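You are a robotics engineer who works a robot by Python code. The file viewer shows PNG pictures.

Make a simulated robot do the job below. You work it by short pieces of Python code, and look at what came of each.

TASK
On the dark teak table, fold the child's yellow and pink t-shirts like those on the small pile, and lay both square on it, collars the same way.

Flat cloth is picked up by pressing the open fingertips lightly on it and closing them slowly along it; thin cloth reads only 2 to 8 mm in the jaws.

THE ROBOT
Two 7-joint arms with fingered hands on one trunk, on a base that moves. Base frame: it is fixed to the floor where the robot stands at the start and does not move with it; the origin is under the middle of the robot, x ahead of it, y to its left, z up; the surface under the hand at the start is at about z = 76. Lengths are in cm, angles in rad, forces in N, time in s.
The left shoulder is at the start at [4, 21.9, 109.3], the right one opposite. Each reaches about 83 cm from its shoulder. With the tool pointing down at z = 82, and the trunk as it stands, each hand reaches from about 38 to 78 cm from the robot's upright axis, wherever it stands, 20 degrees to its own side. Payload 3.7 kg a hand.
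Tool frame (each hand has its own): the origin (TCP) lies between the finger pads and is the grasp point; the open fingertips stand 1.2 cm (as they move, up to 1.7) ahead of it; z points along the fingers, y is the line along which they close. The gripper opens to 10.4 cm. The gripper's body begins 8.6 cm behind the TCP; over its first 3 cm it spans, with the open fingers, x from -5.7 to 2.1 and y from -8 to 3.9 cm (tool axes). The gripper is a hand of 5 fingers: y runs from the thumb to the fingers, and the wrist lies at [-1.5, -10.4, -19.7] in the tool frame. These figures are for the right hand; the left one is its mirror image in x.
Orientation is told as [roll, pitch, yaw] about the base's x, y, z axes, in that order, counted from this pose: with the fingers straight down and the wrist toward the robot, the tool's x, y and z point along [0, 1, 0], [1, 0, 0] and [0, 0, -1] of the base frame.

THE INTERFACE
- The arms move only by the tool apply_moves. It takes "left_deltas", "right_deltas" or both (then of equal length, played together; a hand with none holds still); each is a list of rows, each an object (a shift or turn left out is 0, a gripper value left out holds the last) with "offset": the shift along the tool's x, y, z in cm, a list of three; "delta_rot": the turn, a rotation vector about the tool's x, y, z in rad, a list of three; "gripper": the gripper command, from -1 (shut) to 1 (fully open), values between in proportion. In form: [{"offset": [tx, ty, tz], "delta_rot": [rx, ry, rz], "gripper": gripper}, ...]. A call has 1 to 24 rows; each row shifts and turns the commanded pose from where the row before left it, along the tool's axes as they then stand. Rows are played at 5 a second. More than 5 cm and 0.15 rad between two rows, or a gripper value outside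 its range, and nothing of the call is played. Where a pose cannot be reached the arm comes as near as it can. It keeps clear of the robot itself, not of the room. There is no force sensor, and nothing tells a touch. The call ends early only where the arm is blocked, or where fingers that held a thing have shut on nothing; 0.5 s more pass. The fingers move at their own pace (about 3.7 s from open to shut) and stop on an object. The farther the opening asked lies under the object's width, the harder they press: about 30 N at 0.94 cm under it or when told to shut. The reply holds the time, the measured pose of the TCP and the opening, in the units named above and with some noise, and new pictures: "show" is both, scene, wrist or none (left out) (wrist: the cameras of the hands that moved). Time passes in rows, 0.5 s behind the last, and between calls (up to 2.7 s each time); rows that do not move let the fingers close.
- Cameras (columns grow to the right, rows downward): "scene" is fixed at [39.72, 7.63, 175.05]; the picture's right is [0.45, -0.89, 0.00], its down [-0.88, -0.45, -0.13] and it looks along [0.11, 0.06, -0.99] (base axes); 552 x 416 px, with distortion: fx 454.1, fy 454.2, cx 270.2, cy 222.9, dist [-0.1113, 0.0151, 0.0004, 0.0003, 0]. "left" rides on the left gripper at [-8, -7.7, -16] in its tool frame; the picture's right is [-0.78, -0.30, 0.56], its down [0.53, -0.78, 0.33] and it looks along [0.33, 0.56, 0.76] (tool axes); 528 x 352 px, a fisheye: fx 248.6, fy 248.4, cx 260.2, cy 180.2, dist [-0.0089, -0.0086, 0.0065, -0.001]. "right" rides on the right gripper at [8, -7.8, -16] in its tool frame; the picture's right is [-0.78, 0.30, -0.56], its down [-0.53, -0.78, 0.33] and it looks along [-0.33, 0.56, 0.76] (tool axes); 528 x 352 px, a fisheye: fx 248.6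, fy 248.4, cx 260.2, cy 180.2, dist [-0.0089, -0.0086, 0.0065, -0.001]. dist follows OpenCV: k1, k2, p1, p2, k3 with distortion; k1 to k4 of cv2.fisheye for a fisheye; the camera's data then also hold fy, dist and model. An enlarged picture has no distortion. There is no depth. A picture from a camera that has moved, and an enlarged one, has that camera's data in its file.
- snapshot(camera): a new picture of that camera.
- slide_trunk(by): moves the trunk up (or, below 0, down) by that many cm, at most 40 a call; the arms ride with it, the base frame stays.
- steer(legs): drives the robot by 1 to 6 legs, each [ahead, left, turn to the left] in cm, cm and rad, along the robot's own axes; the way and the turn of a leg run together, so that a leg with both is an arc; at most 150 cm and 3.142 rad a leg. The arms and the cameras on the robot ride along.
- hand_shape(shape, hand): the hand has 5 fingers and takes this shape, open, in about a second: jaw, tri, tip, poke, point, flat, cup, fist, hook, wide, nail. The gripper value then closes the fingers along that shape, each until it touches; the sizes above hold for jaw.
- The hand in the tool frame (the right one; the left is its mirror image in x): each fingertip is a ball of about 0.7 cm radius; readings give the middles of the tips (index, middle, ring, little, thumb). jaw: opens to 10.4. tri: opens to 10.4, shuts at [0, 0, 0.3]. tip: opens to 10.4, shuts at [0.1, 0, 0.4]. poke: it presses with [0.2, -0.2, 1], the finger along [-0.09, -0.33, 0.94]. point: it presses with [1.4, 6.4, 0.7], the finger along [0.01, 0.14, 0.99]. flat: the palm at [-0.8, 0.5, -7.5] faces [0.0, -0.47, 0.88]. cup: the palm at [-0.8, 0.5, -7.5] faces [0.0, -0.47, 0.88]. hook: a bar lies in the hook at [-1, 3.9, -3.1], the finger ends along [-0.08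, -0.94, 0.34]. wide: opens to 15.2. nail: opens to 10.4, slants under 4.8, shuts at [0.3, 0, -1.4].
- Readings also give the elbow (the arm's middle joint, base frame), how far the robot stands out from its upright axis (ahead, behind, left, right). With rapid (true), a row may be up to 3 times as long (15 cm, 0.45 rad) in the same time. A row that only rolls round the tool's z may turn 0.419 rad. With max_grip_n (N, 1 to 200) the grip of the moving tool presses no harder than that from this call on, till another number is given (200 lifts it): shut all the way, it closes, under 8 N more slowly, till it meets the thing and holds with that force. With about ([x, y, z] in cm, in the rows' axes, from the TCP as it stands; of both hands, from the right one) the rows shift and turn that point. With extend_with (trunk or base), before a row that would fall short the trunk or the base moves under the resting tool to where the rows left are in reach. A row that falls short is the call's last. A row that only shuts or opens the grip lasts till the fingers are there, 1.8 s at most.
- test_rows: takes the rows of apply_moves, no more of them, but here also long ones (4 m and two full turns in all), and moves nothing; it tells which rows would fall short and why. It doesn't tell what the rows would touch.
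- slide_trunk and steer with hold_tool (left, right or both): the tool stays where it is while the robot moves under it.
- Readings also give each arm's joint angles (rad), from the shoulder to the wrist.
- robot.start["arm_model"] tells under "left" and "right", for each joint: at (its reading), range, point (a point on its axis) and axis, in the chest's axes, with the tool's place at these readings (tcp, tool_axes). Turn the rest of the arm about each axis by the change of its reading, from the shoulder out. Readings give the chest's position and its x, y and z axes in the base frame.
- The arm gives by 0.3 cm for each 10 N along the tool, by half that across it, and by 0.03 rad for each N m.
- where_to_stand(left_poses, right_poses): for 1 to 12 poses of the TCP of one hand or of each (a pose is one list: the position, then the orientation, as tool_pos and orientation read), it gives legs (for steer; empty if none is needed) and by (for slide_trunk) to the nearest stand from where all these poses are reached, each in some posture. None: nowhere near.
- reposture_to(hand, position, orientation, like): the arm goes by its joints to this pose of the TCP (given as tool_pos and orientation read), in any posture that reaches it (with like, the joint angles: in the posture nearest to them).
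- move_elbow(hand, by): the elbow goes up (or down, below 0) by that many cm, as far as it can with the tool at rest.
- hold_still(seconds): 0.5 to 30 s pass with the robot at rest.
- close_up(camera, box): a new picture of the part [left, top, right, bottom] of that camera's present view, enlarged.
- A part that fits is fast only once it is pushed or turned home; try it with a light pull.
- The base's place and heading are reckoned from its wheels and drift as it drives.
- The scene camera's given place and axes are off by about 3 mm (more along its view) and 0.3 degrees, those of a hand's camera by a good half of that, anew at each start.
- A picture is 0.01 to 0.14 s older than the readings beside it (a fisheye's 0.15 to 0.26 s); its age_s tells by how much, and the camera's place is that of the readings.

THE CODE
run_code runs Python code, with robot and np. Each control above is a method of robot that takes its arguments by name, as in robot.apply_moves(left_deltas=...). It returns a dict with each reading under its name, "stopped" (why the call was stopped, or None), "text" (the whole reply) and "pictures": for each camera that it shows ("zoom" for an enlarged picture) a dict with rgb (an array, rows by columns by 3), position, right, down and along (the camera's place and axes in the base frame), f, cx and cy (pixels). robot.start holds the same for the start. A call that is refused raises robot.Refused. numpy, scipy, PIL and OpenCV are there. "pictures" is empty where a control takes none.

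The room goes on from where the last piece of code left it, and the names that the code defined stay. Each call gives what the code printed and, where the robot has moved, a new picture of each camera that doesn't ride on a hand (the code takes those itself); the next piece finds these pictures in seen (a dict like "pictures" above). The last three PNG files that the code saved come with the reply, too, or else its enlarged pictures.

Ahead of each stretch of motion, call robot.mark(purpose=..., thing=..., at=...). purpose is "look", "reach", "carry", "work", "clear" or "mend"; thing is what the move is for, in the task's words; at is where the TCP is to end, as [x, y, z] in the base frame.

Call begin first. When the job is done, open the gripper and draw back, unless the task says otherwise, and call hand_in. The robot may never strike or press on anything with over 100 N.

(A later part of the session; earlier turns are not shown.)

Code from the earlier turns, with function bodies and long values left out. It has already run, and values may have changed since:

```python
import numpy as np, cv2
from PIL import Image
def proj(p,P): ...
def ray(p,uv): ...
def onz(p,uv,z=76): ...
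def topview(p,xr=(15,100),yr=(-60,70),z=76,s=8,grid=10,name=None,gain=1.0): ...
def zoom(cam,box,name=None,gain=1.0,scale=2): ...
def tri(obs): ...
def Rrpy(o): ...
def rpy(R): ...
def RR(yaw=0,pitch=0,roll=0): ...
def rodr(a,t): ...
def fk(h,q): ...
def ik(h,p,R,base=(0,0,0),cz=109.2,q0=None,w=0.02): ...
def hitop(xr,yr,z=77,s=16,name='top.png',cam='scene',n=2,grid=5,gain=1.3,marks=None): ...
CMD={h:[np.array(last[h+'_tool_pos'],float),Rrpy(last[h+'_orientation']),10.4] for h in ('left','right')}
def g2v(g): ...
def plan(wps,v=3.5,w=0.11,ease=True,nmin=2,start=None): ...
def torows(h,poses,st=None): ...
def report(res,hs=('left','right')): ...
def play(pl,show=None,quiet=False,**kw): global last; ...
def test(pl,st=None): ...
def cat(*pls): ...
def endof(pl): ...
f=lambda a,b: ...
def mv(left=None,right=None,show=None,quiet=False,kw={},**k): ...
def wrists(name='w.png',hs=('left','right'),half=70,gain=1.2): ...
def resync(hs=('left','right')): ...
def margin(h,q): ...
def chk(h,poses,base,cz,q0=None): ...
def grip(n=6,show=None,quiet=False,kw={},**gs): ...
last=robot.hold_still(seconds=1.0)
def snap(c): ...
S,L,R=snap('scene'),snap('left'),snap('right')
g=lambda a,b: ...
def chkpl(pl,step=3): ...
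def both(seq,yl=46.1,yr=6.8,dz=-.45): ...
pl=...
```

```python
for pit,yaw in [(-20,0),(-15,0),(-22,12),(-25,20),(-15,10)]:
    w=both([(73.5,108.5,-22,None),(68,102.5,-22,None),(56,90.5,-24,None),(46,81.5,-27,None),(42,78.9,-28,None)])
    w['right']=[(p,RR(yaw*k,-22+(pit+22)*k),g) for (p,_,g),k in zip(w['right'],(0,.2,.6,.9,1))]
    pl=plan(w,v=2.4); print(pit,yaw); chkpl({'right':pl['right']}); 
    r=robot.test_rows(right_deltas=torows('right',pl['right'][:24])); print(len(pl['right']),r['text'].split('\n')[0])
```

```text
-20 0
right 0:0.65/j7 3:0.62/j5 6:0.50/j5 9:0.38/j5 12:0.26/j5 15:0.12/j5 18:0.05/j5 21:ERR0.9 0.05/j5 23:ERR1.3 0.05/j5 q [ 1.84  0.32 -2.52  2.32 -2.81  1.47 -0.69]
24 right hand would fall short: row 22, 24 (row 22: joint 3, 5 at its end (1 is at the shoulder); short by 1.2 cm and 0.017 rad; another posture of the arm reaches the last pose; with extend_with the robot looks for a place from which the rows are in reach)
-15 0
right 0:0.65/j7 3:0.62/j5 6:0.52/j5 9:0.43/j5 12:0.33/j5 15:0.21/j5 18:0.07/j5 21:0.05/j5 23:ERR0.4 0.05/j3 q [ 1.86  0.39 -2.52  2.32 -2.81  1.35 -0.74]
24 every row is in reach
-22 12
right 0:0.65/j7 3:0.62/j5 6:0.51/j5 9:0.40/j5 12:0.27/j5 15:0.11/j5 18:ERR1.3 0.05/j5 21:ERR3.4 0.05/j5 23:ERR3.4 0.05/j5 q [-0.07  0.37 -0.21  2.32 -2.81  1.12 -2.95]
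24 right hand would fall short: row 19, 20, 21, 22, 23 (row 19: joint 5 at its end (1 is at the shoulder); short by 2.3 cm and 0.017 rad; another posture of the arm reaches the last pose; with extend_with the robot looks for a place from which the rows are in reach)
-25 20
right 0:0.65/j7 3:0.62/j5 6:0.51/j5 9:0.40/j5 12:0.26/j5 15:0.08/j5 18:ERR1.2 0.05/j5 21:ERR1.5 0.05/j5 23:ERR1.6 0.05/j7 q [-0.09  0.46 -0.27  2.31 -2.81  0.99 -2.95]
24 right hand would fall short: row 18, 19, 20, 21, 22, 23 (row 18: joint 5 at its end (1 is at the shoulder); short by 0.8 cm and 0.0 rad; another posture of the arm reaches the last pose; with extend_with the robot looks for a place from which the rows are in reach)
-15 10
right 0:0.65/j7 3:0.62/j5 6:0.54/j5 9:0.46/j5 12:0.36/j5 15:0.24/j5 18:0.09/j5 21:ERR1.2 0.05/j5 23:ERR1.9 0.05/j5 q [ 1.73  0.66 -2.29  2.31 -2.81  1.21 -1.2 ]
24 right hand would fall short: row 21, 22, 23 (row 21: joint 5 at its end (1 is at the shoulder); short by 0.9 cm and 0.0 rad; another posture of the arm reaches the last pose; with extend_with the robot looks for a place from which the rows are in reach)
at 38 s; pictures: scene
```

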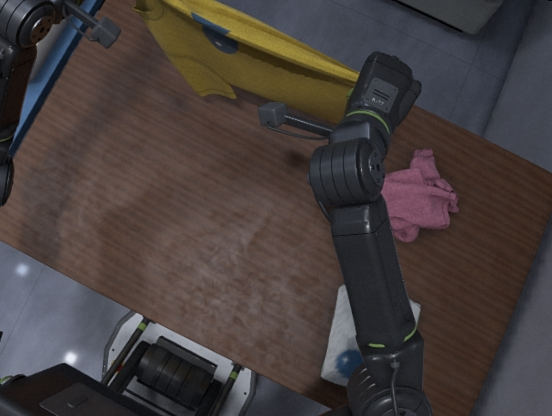

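```python
w=both([(73.5,108.5,-22,None),(68,102.5,-22,None),(56,90.5,-24,None),(46.5,81.5,-25,None),(42.3,78.8,-25,None)])
w['right']=[(p-np.array([0,0,.3*k]),RR(0,-22+12*k),g) for (p,_,g),k in zip([(np.array(a),b,c) for a,b,c in w['right']],(0,.2,.6,.9,1))]
pl=plan(w,v=2.4); chkpl(pl); test(pl)
play(pl)
wrists(half=90,gain=1.2)
hitop((25,85),(-5,55),77,16,'top.png');
```

```text
left 0:0.67/j6 3:0.78/j6 6:0.73/j6 9:0.74/j6 12:0.59/j4 15:0.41/j4 18:0.29/j4 21:0.19/j4 23:0.16/j4 q [-0.07  1.13 -0.49  2.35 -0.13 -0.96  1.26]
right 0:0.65/j7 3:0.62/j5 6:0.54/j5 9:0.47/j5 12:0.39/j5 15:0.29/j5 18:0.18/j5 21:0.05/j5 23:0.05/j5 q [ 1.47  0.72 -2.02  2.29 -2.81  1.41 -1.28]
24 rows; every row is in reach
left fingertips at the last pose, as now bent (base frame): [[43.5, 45.6, 78.9], [43.6, 47.2, 79.1], [43.0, 48.8, 79.1], [42.7, 50.3, 80.3], [41.8, 46.0, 78.5]]
right fingertips at the last pose, as now bent (base frame): [[43.5, 7.4, 77.9], [43.4, 5.7, 77.9], [43.0, 4.1, 78.1], [43.0, 2.5, 79.4], [41.7, 6.9, 77.8]]
left pos [42.34 46.08 78.93] err [ 0.04 -0.02  0.13] rpy [  0.2 -25.1  -0.3] aerr 0.006 gap 0.93 q [-0.13  1.04 -0.39  2.36 -0.09 -0.97  1.13]
right pos [42.2   6.74 78.09] err [-0.1  -0.06  0.04] rpy [ -0.1 -10.5  -0.2] aerr 0.009 gap 0.86 q [ 1.26  0.79 -1.8   2.29 -2.87  1.46 -1.44]
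t 43.2 stopped None chest [0.13, 19.65, 109.22] base [0.24, 19.46, -0.003]
at 47 s; pictures: scene, w.png, top.png
```

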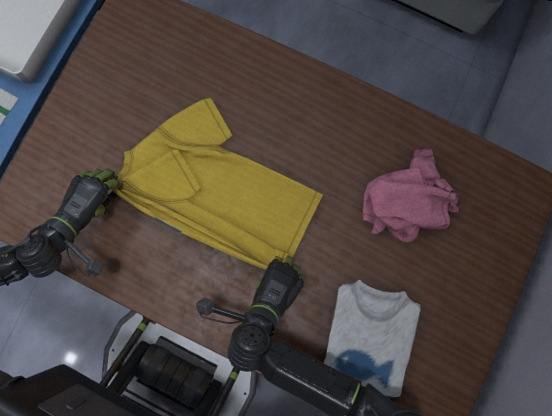

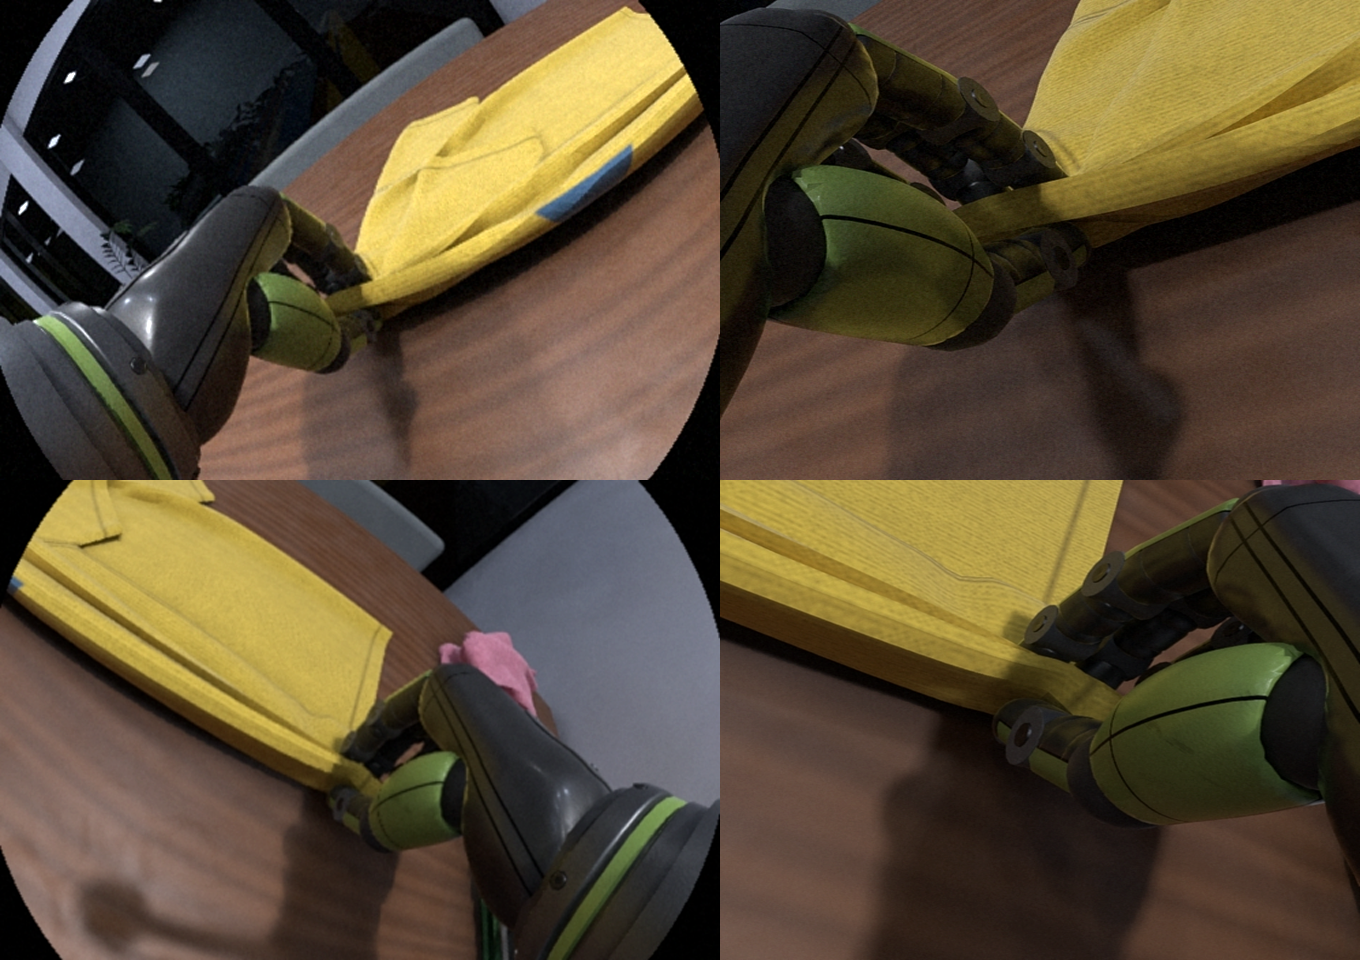

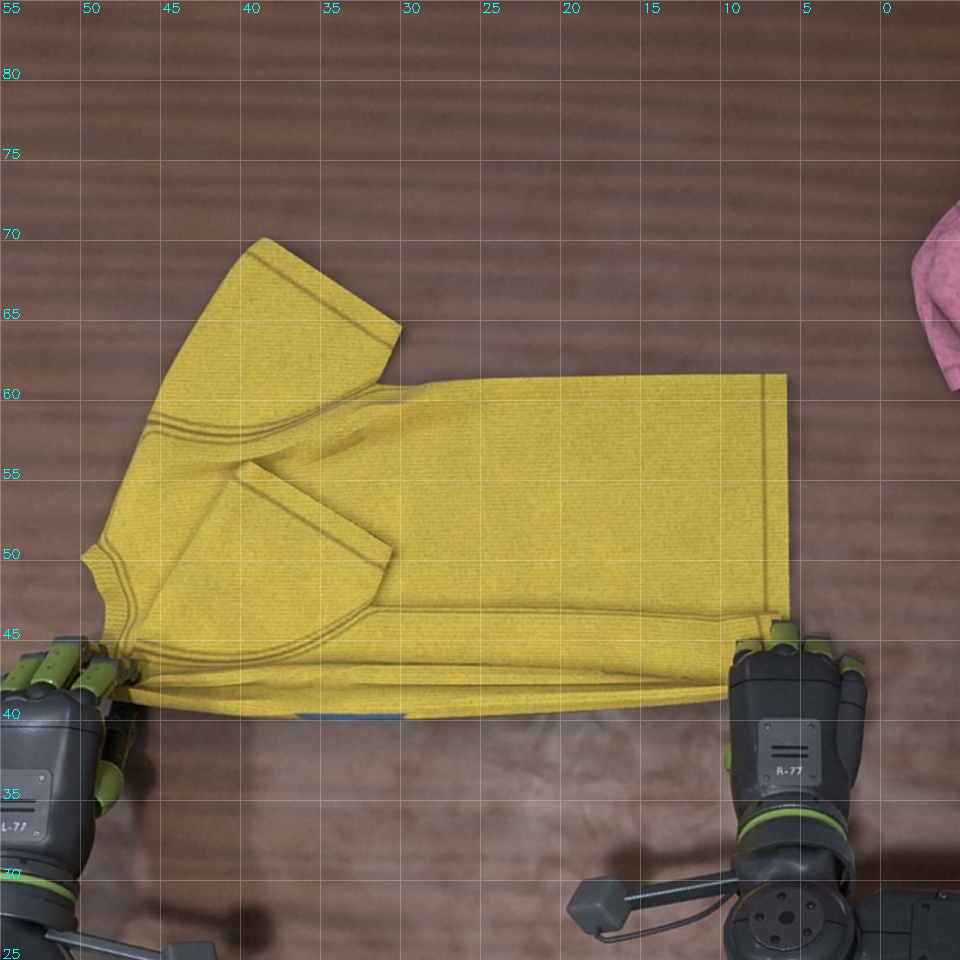

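```python
pl=plan({'left':[((41.5,46.1,78.7),RR(0,-14),3.2),((38.5,46.1,78.6),RR(0,-2),3.5),((35.5,46.1,78.7),RR(0,3),3.5),((35,46.1,81),RR(0,3),3.8),((38,46,88),RR(0,0),4.5)],
         'right':[((41.5,6.8,78.1),RR(0,-5),3.2),((38.5,6.8,78.1),RR(0,3),3.5),((35.5,6.8,78.2),RR(0,10),3.5),((35,6.8,80.5),RR(0,10),3.8),((38,6.8,87.5),RR(0,6),4.5)]},v=1.5,w=.06)
chkpl(pl,2); test(pl)
print([round(a[2],1) for a in pl['left']])
```

```text
left 0:0.16/j4 2:0.16/j4 4:0.16/j4 6:0.14/j4 8:0.10/j4 10:0.05/j4 12:ERR0.8 0.05/j4 14:ERR0.9 0.05/j4 16:ERR0.2 0.05/j4 17:0.05/j4 q [ 0.47  1.21 -0.42  2.46  0.88 -1.51  0.96]
right 0:0.05/j5 2:0.12/j5 4:0.21/j5 6:0.22/j4 8:0.18/j4 10:0.15/j4 12:0.11/j4 14:0.10/j4 16:0.13/j4 17:0.14/j4 q [ 1.67  0.79 -1.72  2.37 -2.12  1.48 -1.51]
18 rows; every row is in reach
left fingertips at the last pose, as now bent (base frame): [[39.1, 45.5, 87.6], [39.2, 47.1, 87.7], [38.7, 48.7, 88.0], [38.9, 50.2, 89.3], [37.3, 45.9, 87.9]]
right fingertips at the last pose, as now bent (base frame): [[39.0, 7.4, 87.0], [39.0, 5.7, 87.1], [38.7, 4.1, 87.3], [39.0, 2.5, 88.6], [37.4, 6.8, 87.5]]
[np.float64(0.3), np.float64(1.1), np.float64(2.0), np.float64(3.0), np.float64(3.3), np.float64(3.3), np.float64(3.4), np.float64(3.5), np.float64(3.5), np.float64(3.5), np.float64(3.7), np.float64(3.8), np.float64(4.0), np.float64(4.1), np.float64(4.2), np.float64(4.3), np.float64(4.5), np.float64(4.5)]
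at 50 s; pictures: scene
```

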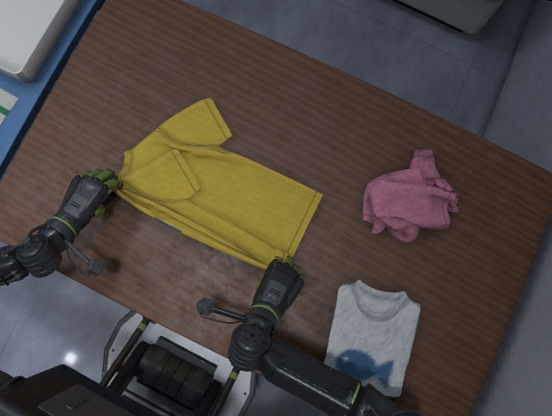

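```python
robot.mark(purpose='clear',thing='yellow t-shirt',at=[38,46,88])
p1={h:[(CMD[h][0],CMD[h][1],g) for g in (2.0,3.2,3.2)] for h in CMD}
p2=plan({'left':[((41.3,46.1,78.7),RR(0,-12),3.4),((38.5,46.1,78.6),RR(0,0),3.5),((35.7,46.1,78.8),RR(0,8),3.5),((35.5,46.1,81),RR(0,8),3.8),((38.5,46,88),RR(0,3),4.5)],
         'right':[((41.3,6.8,78.1),RR(0,-5),3.4),((38.5,6.8,78.1),RR(0,3),3.5),((35.7,6.8,78.3),RR(0,10),3.5),((35.5,6.8,80.5),RR(0,10),3.8),((38.5,6.8,87.5),RR(0,6),4.5)]},v=1.5,w=.06,start=endof(p1))
play(cat(p1,p2))
wrists(half=90,gain=1.2)
hitop((25,85),(-5,55),77,16,'top.png');
```

```text
left pos [38.55 45.97 88.07] err [ 0.05 -0.03  0.07] rpy [0.1 3.1 0.1] aerr 0.003 gap 4.39 q [ 0.53  1.09 -0.4   2.41  0.91 -1.64  0.9 ]
right pos [38.4   6.74 87.51] err [-0.1  -0.06  0.01] rpy [0.1 5.8 0. ] aerr 0.004 gap 4.33 q [ 1.51  0.82 -1.55  2.36 -2.15  1.57 -1.6 ]
t 56.2 stopped None chest [0.19, 19.64, 109.13] base [0.24, 19.46, -0.003]
at 56 s; pictures: scene, w.png, top.png
```

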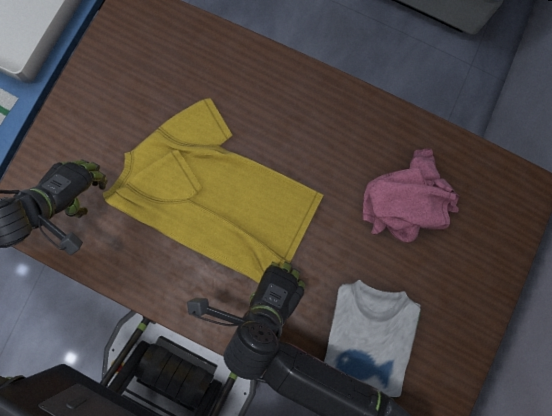

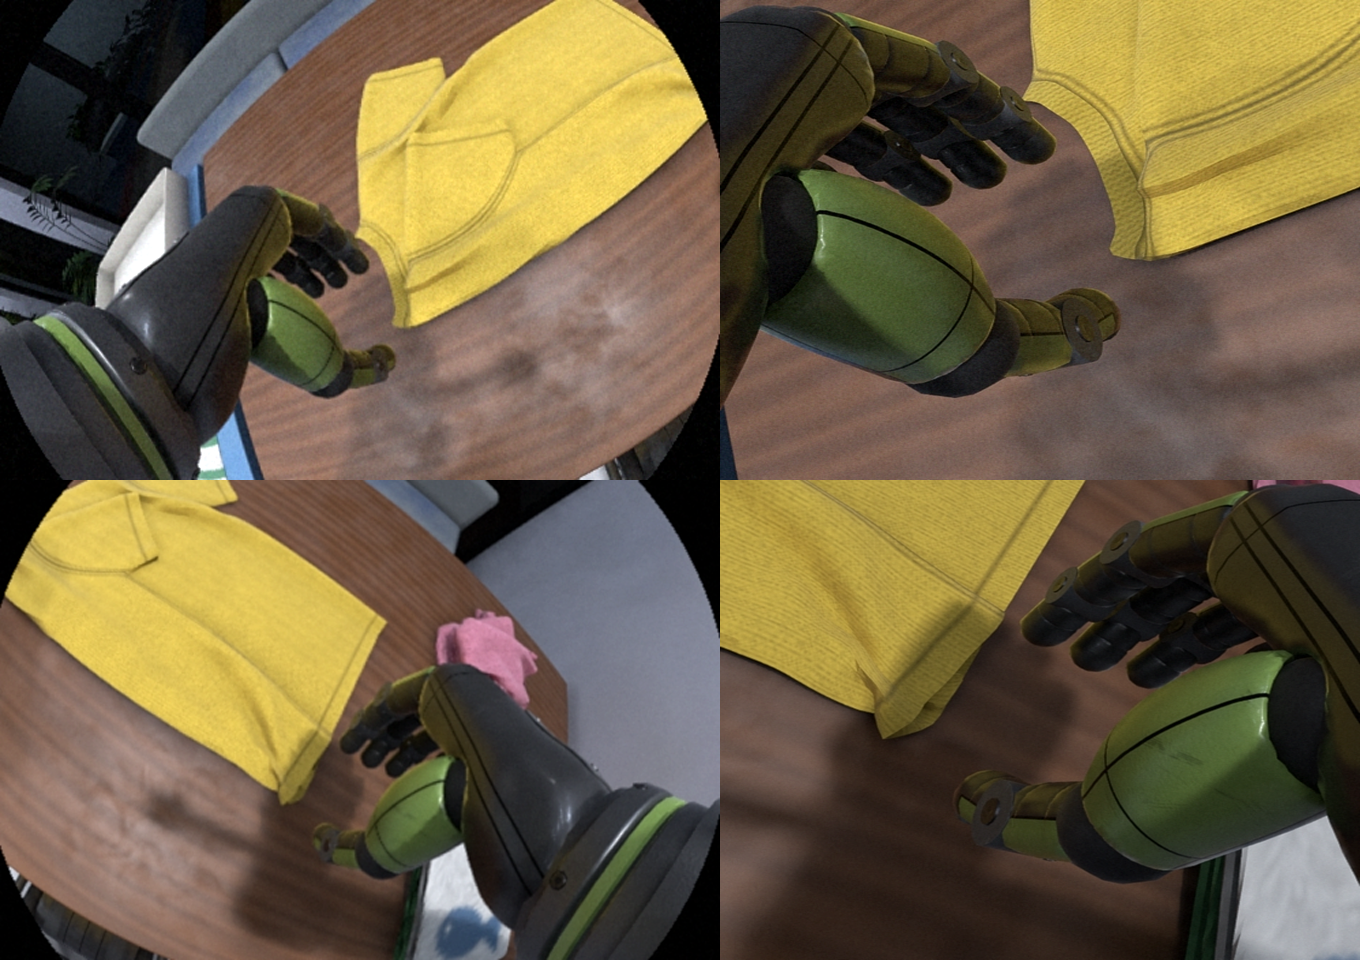

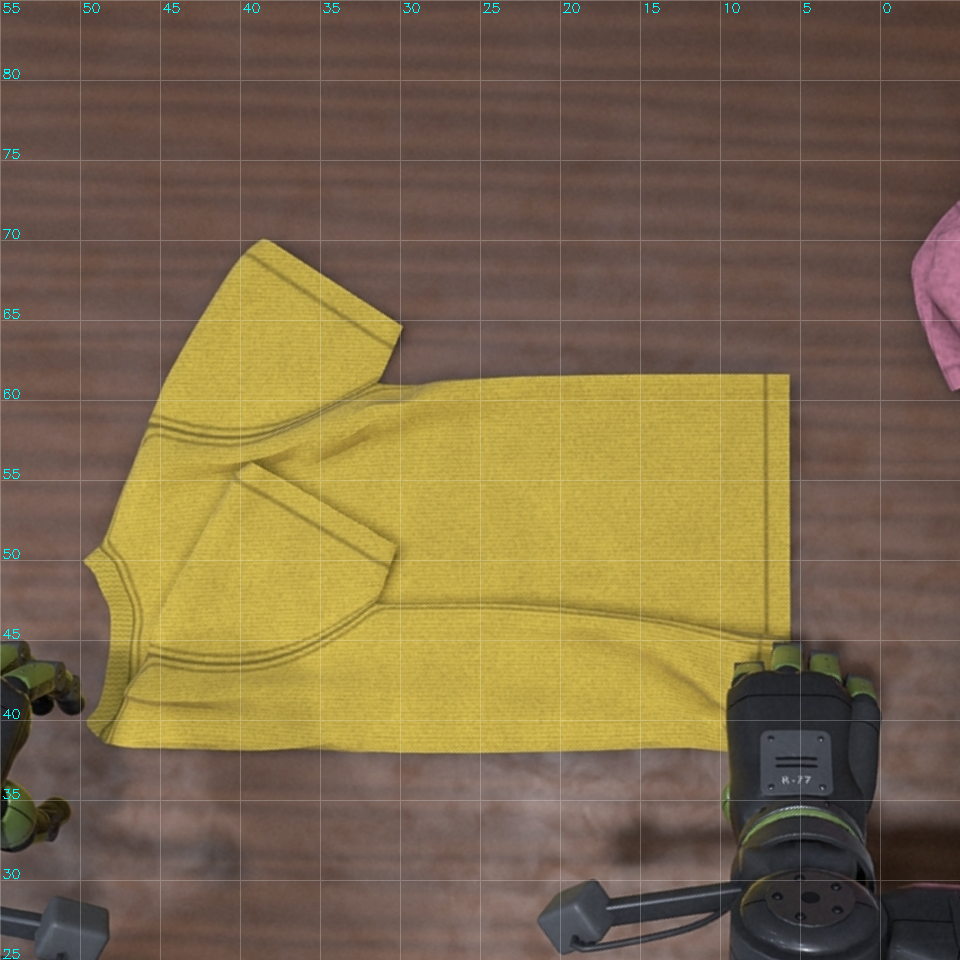

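```python
robot.mark(purpose='reach',thing='yellow t-shirt',at=[67.8,36.3,77.5])
pl=plan({'left':[((56,40,87),RR(-20,1),3.4),((67.8,36.3,80.2),RR(-33,0),3.2)],'right':[((51,7,86),RR(0,3),3.4),((60.3,7.2,79.8),RR(0,0),3.2)]},v=3.5)
chkpl(pl); play(pl)
def tipsW(h):
    R=Rrpy(last[h+'_orientation']); return np.array(last[h+'_tool_pos'])+np.array(last[h+'_fingertips'])@R.T
def handtop(h,c=None,z=76.7,r=9,s=36,gain=1.2,marks=None):
    c=np.array(last[h+'_tool_pos']) if c is None else c
    hitop((c[0]-r,c[0]+r),(c[1]-r,c[1]+r),z,s,'_t.png',cam=h,n=1,grid=2,gain=gain,marks=tipsW(h)[[0,1,2,4]] if marks is None else marks)
    return np.array(Image.open('_t.png'))
def handtops(name='ht.png',**k):
    im=np.hstack([handtop(h,**k) for h in ('left','right')]); import os; os.remove('_t.png'); Image.fromarray(im).save(name)
handtops()
```

```text
left 0:0.15/j4 3:0.46/j6 6:0.62/j6 9:0.79/j2 10:0.75/j2 q [ 1.08  0.35 -0.72  0.92  0.98 -1.12 -0.3 ]
right 0:0.19/j4 3:0.42/j4 6:0.63/j5 9:0.56/j5 10:0.56/j5 q [ 1.39  0.53 -1.62  1.5  -2.31  1.1  -1.98]
left pos [67.87 36.26 80.21] err [ 0.07 -0.04  0.01] rpy [  0.   -0.1 -33.1] aerr 0.002 gap 3.25 q [ 1.08  0.34 -0.72  0.93  0.97 -1.13 -0.29]
right pos [60.34  7.14 79.85] err [ 0.04 -0.06  0.05] rpy [0.1 0.1 0.1] aerr 0.003 gap 3.29 q [ 1.4   0.55 -1.61  1.51 -2.3   1.1  -1.99]
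t 59.6 stopped None chest [0.42, 19.59, 109.22] base [0.24, 19.46, -0.003]
at 60 s; pictures: scene, ht.png
```

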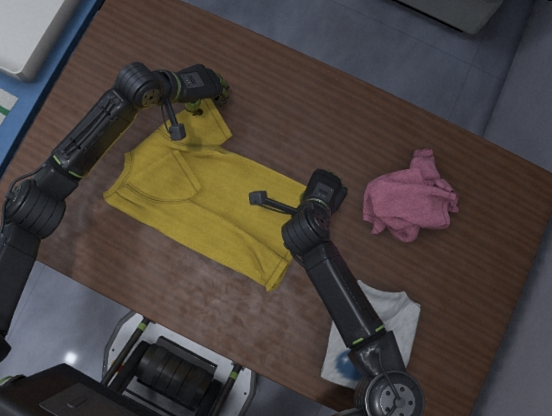

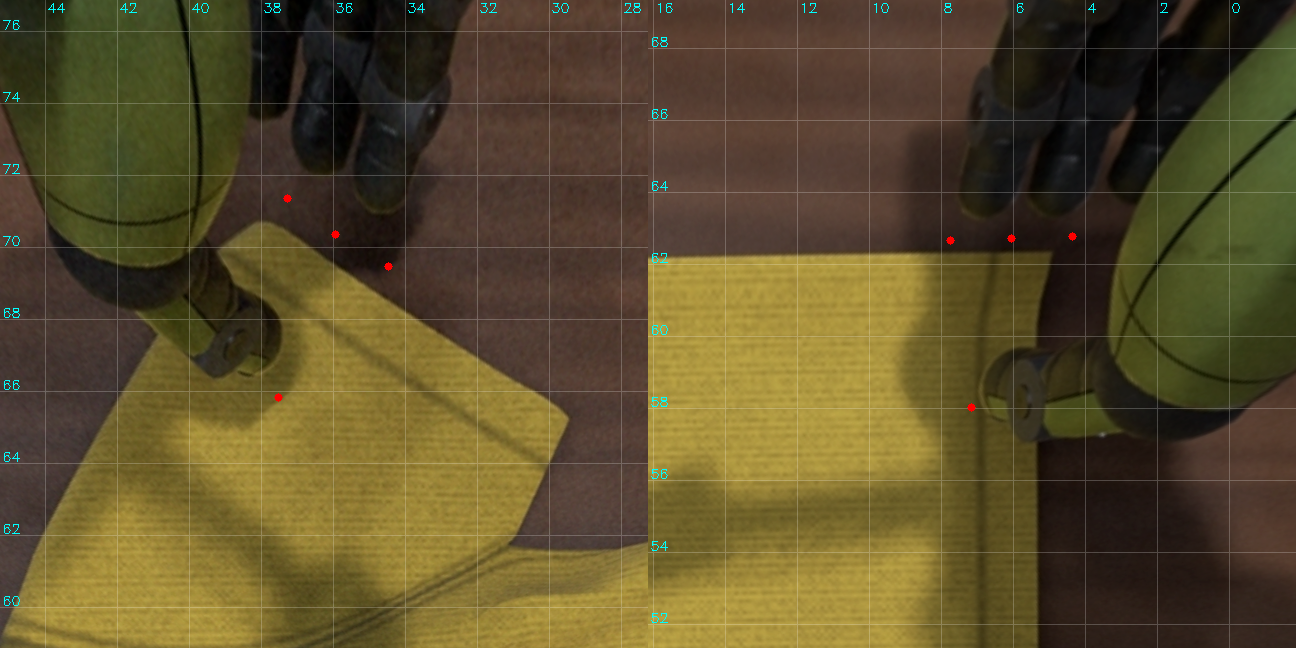

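```python
mv([((67.8,36.3,77.4),None,None)],[((60.6,7.2,76.95),None,None)],v=1.2)
```

```text
left pos [67.83 36.32 77.51] err [0.03 0.02 0.11] rpy [  0.   -0.1 -33.1] aerr 0.002 gap 3.27 q [ 1.04  0.33 -0.72  0.89  0.96 -1.07 -0.33]
right pos [60.6   7.15 77.05] err [ 0.   -0.05  0.1 ] rpy [0.  0.2 0.1] aerr 0.004 gap 3.31 q [ 1.35  0.53 -1.63  1.46 -2.34  1.05 -1.97]
t 60.8 stopped None chest [0.4, 19.59, 109.22] base [0.24, 19.46, -0.003]
at 61 s; pictures: scene
```

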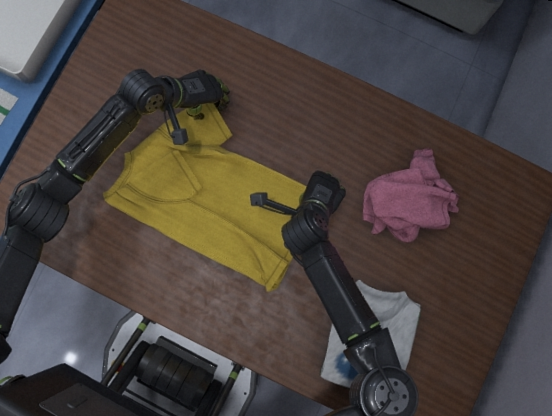

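```python
def pinch(hs=('left','right'),keep=1.0,n=7,wait=4,gend=.6,F=8,dz=0,quiet=False):
    """close along the cloth; keep=1: thumb stays, -1: fingers stay, 0: middle stays"""
    pl={}
    for h in hs:
        p,R,g=CMD[h]; k=keep[h] if isinstance(keep,dict) else keep
        ax=R[:,1].copy(); ax[2]=0; ax/=np.linalg.norm(ax); rows=[]
        for u in np.linspace(0,1,n+1)[1:]:
            gg=g*(1-u); rows.append((p-ax*k*(g-max(gg,gend))/2+np.array([0,0,dz*u]),R,gg))
        pl[h]=rows+[rows[-1]]*wait
    r=play(pl,max_grip_n=F,quiet=quiet)
    for h in hs: print(h,r[h+'_fingertips'])
pinch(n=6,wait=3)
wrists(half=45,gain=1.5)
```

```text
left pos [66.77 37.01 77.47] err [0.06 0.   0.07] rpy [  0.   -0.1 -33.1] aerr 0.002 gap 1.06 q [ 1.01  0.37 -0.71  0.98  0.96 -1.09 -0.3 ]
right pos [59.3   7.15 77.01] err [-0.   -0.05  0.06] rpy [0.1 0.2 0.1] aerr 0.004 gap 0.74 q [ 1.34  0.56 -1.63  1.52 -2.37  1.07 -1.94]
t 63.4 stopped None chest [0.4, 19.6, 109.22] base [0.24, 19.46, -0.003]
left [[-0.68, 0.98, 0.36], [1.05, 0.92, 0.19], [2.67, 0.85, -0.02], [4.2, 0.99, -1.23], [-0.11, -0.42, 0.01]]
right [[0.61, 0.84, 0.29], [-1.11, 0.8, 0.25], [-2.85, 0.45, 0.01], [-4.35, 0.75, -1.23], [0.12, -0.73, 0.07]]
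at 65 s; pictures: scene, w.png
```

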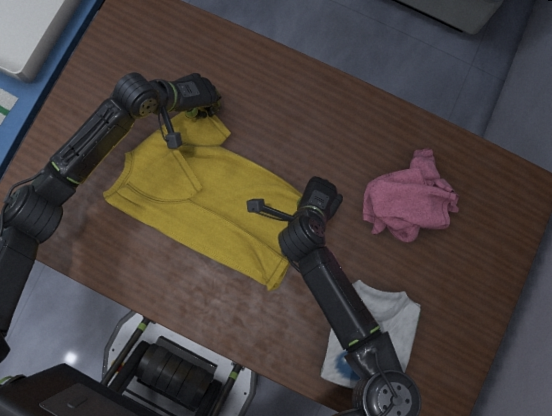

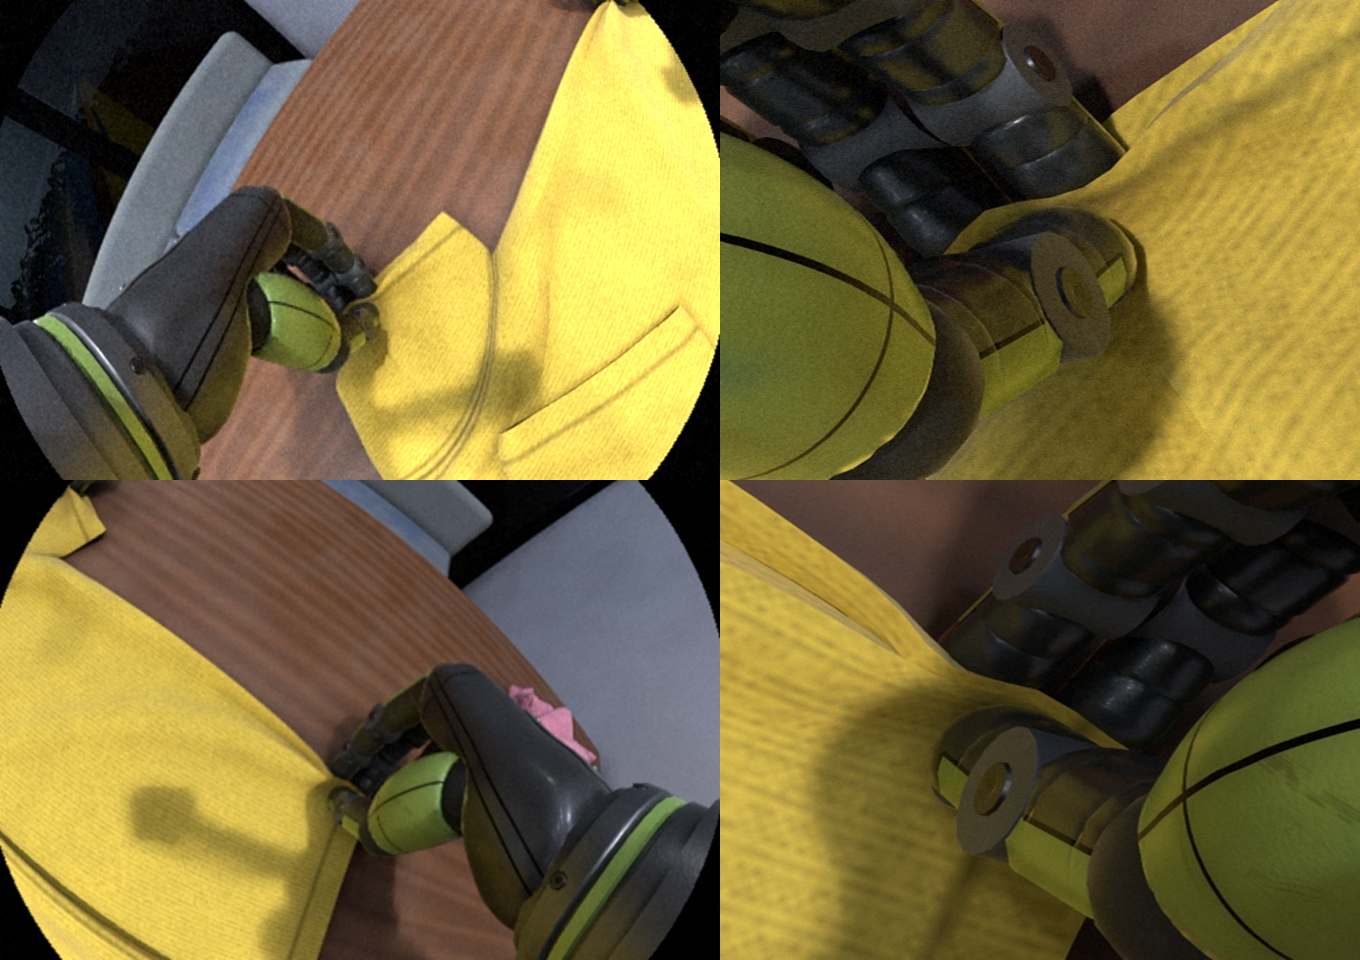

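```python
robot.mark(purpose='work',thing='yellow t-shirt',at=[44.7,37,79])
def arc(th):
    c,s=np.cos(th),np.sin(th); u=th/np.pi
    l=((55.7+11.0*c,37.0,77.45+1.5*u+8.3*s),RR(-33+50*u,-18*u),None)
    r=((55.6+3.7*c,7.2,77.0+1.2*u+2.8*s),RR(0,-15*u),None)
    return l,r
A=[arc(np.radians(t)) for t in (15,35,60,90)]
mv([a[0] for a in A],[a[1] for a in A],v=1.9)
wrists(half=70,gain=1.3)
```

```text
left pos [55.71 37.07 86.57] err [0.01 0.07 0.07] rpy [-0.2 -9.2 -8.2] aerr 0.006 gap 0.99 q [ 0.78  0.62 -0.65  1.91  0.55 -1.41  0.62]
right pos [55.62  7.15 80.41] err [ 0.02 -0.05  0.01] rpy [ 0.  -7.2  0.2] aerr 0.006 gap 0.44 q [ 1.35  0.66 -1.63  1.82 -2.55  1.19 -1.76]
t 67.2 stopped None chest [0.31, 19.6, 109.23] base [0.24, 19.46, -0.003]
at 68 s; pictures: scene, w.png
```

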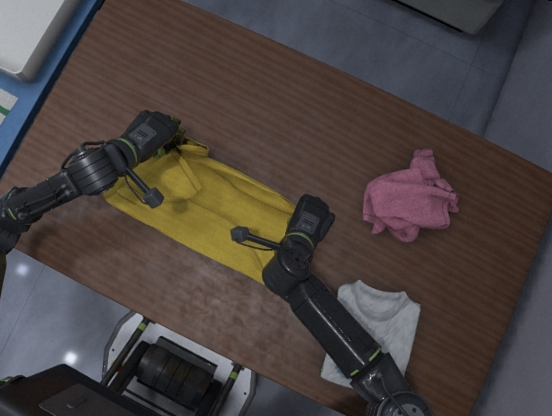

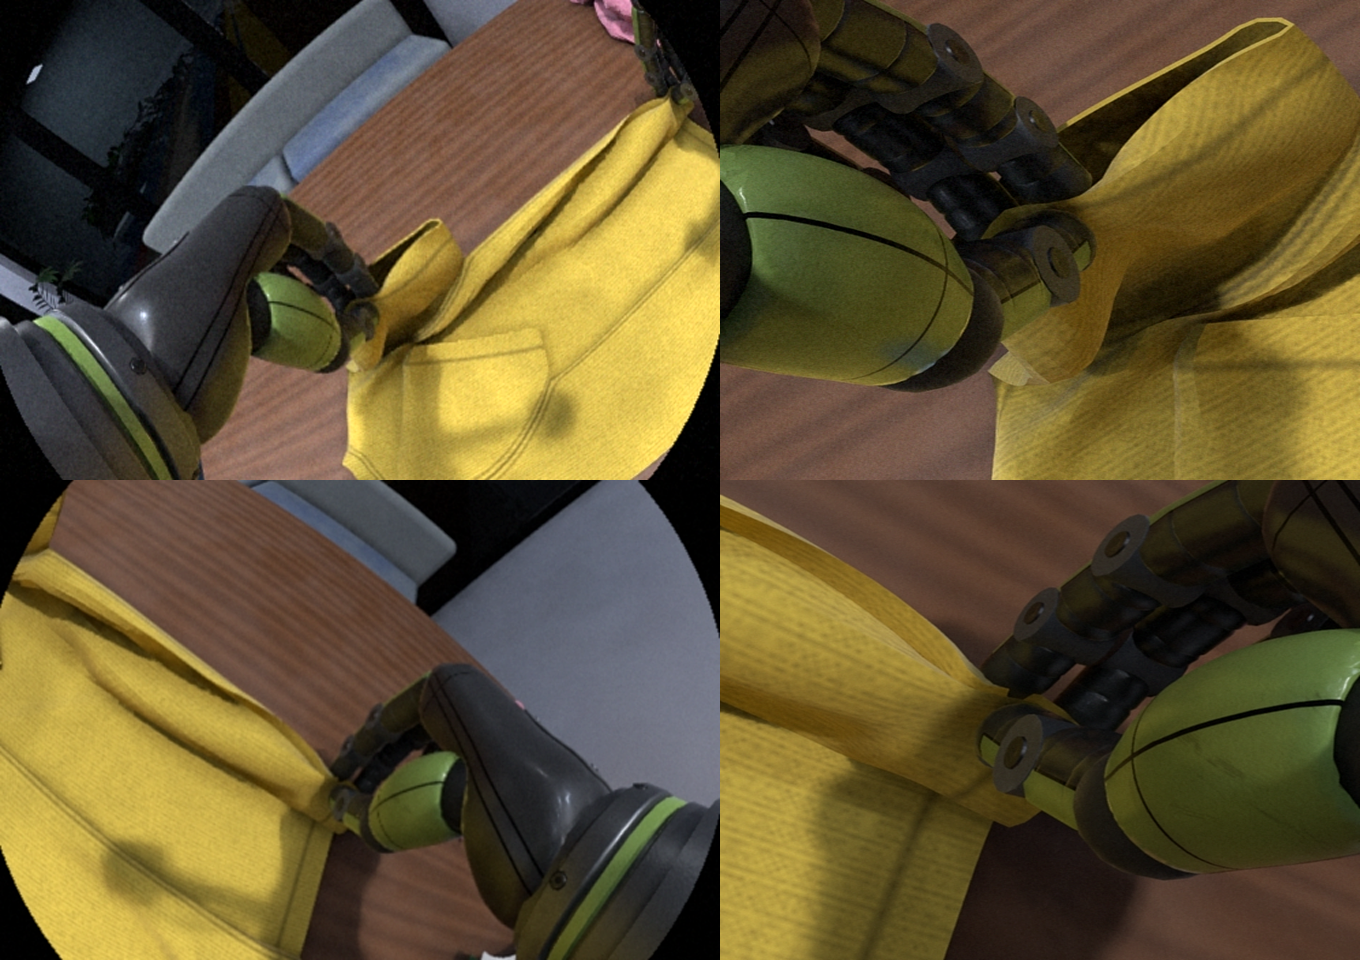

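```python
mv([((54.5,37.3,89.6),RR(-4,-10),None),((50,37.4,88.2),RR(4,-14),None),((46.3,37.4,84),RR(12,-17),None),((44.5,37.4,80.2),RR(17,-18),None)],
   [((55.2,7.0,82.2),RR(0,-9),None),((53.6,7.0,81.7),RR(0,-12),None),((52.3,7.0,80.3),RR(0,-14),None),((51.7,7.0,78.8),RR(0,-15),None)],v=1.7)
wrists(half=70,gain=1.3)
hitop((30,70),(0,55),77,18,'top.png');
```

```text
left pos [44.5  37.42 80.25] err [0.   0.02 0.05] rpy [  0.2 -17.8  16.9] aerr 0.005 gap 0.97 q [ 0.44  0.63 -0.85  2.29 -0.15 -1.72  1.18]
right pos [51.66  6.98 78.78] err [-0.04 -0.02 -0.02] rpy [  0.2 -15.1   0. ] aerr 0.003 gap 0.44 q [ 1.25  0.73 -1.68  2.02 -2.86  1.27 -1.57]
t 70.9 stopped None chest [0.23, 19.6, 109.14] base [0.24, 19.46, -0.003]
at 71 s; pictures: scene, w.png, top.png
```

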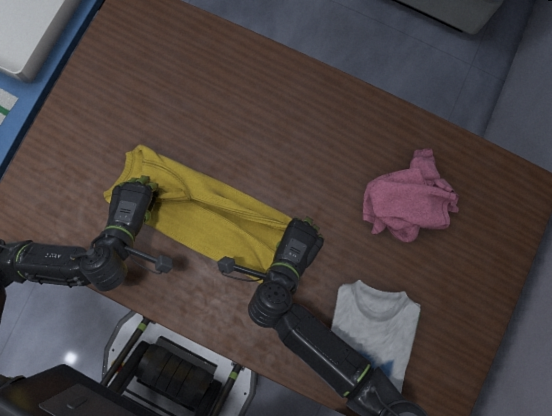

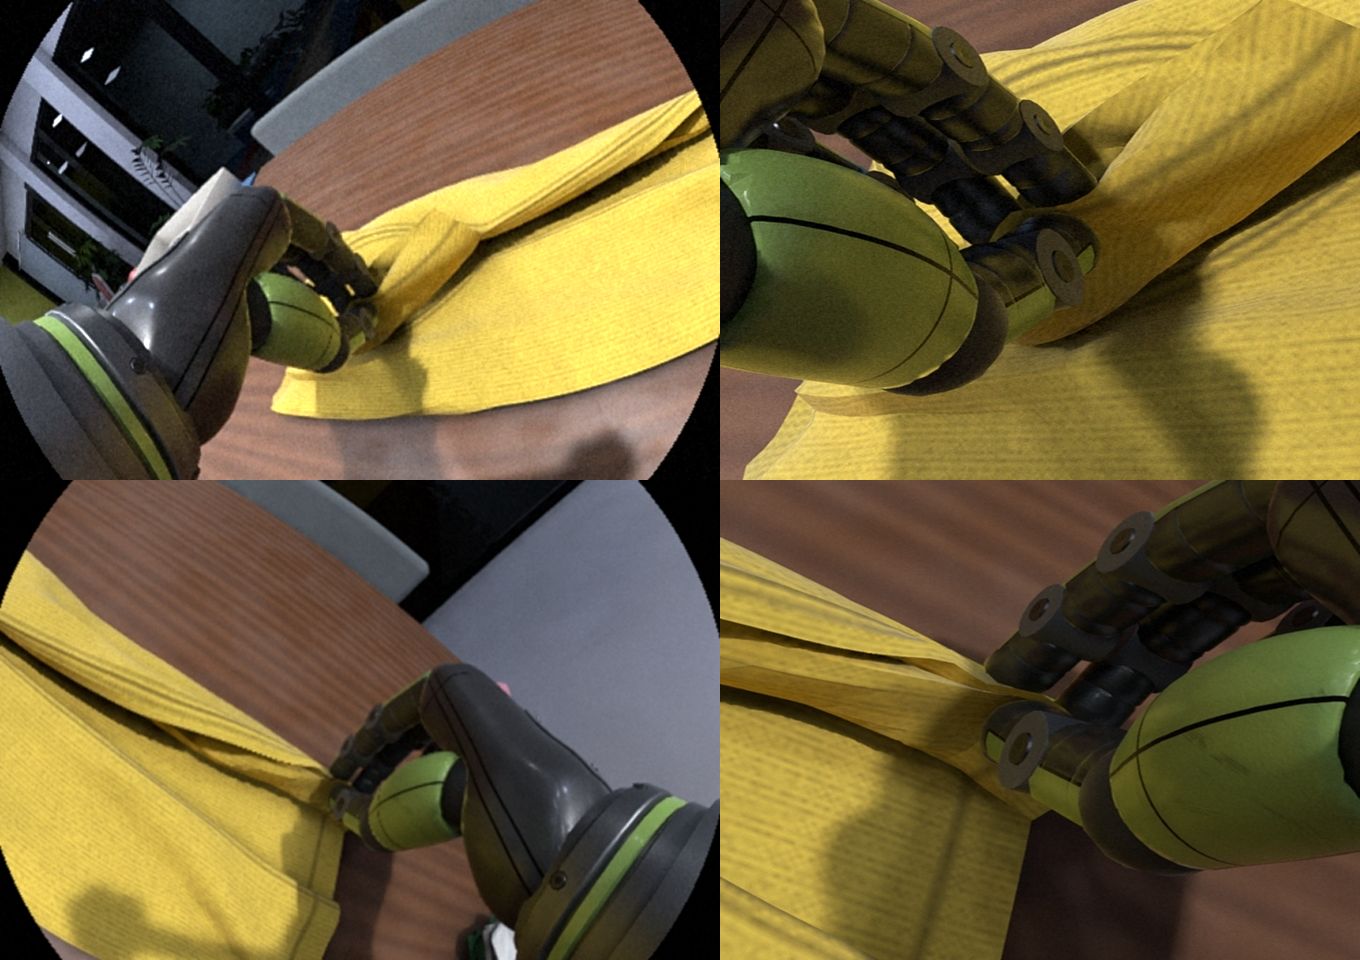

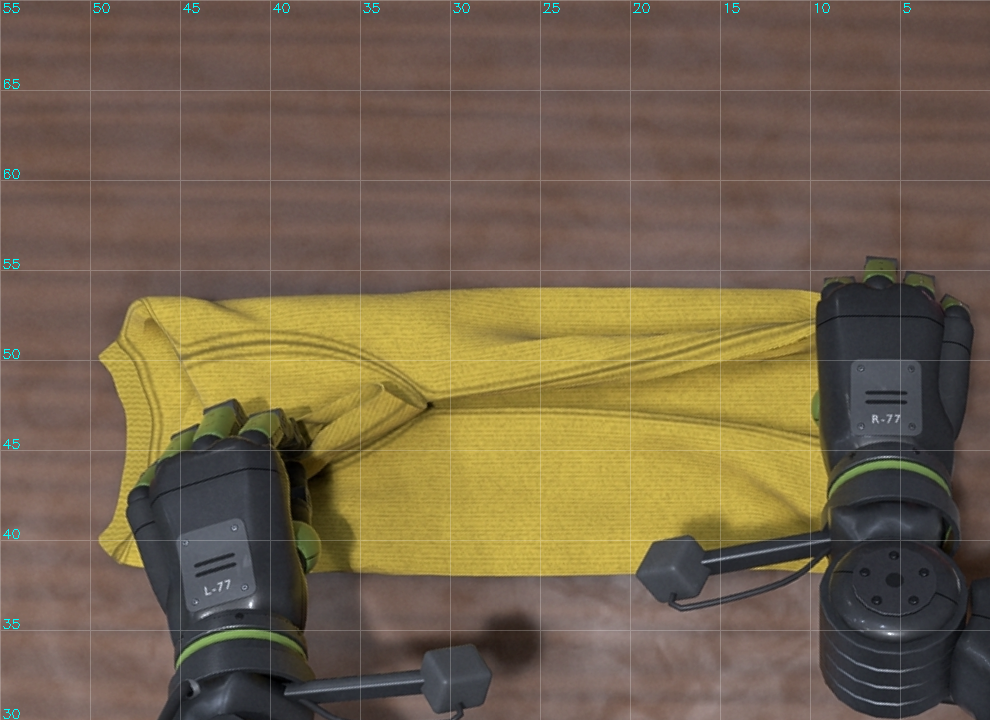

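```python
robot.mark(purpose='clear',thing='yellow t-shirt',at=[42,37,84])
p0=plan({'left':[((44.0,37.4,79.3),RR(20,-20),None)],'right':[((51.4,7.0,78.2),RR(0,-14),None)]},v=1,nmin=2)
st=endof(p0); p1={}
for h in ('left','right'):
    p,R,_=st[h]; ax=R[:,1].copy(); ax[2]=0; ax/=np.linalg.norm(ax)
    p1[h]=[(p-ax*k,R,g) for k,g in ((.1,1.2),(.5,2.0),(.9,2.8),(1.0,2.8))]
play(cat(p0,p1))
wrists(half=70,gain=1.3)
hitop((30,70),(0,55),77,18,'top.png');
```

```text
left pos [43.1  37.1  79.32] err [0.04 0.04 0.02] rpy [  0.  -20.   19.9] aerr 0.002 gap 2.87 q [ 0.39  0.6  -0.91  2.31 -0.28 -1.76  1.23]
right pos [50.39  6.92 78.17] err [-0.01 -0.08 -0.03] rpy [ -0.1 -14.3   0.1] aerr 0.006 gap 2.72 q [ 1.24  0.74 -1.69  2.05 -2.87  1.29 -1.56]
t 72.5 stopped None chest [0.21, 19.59, 109.14] base [0.24, 19.46, -0.003]
at 73 s; pictures: scene, w.png, top.png
```

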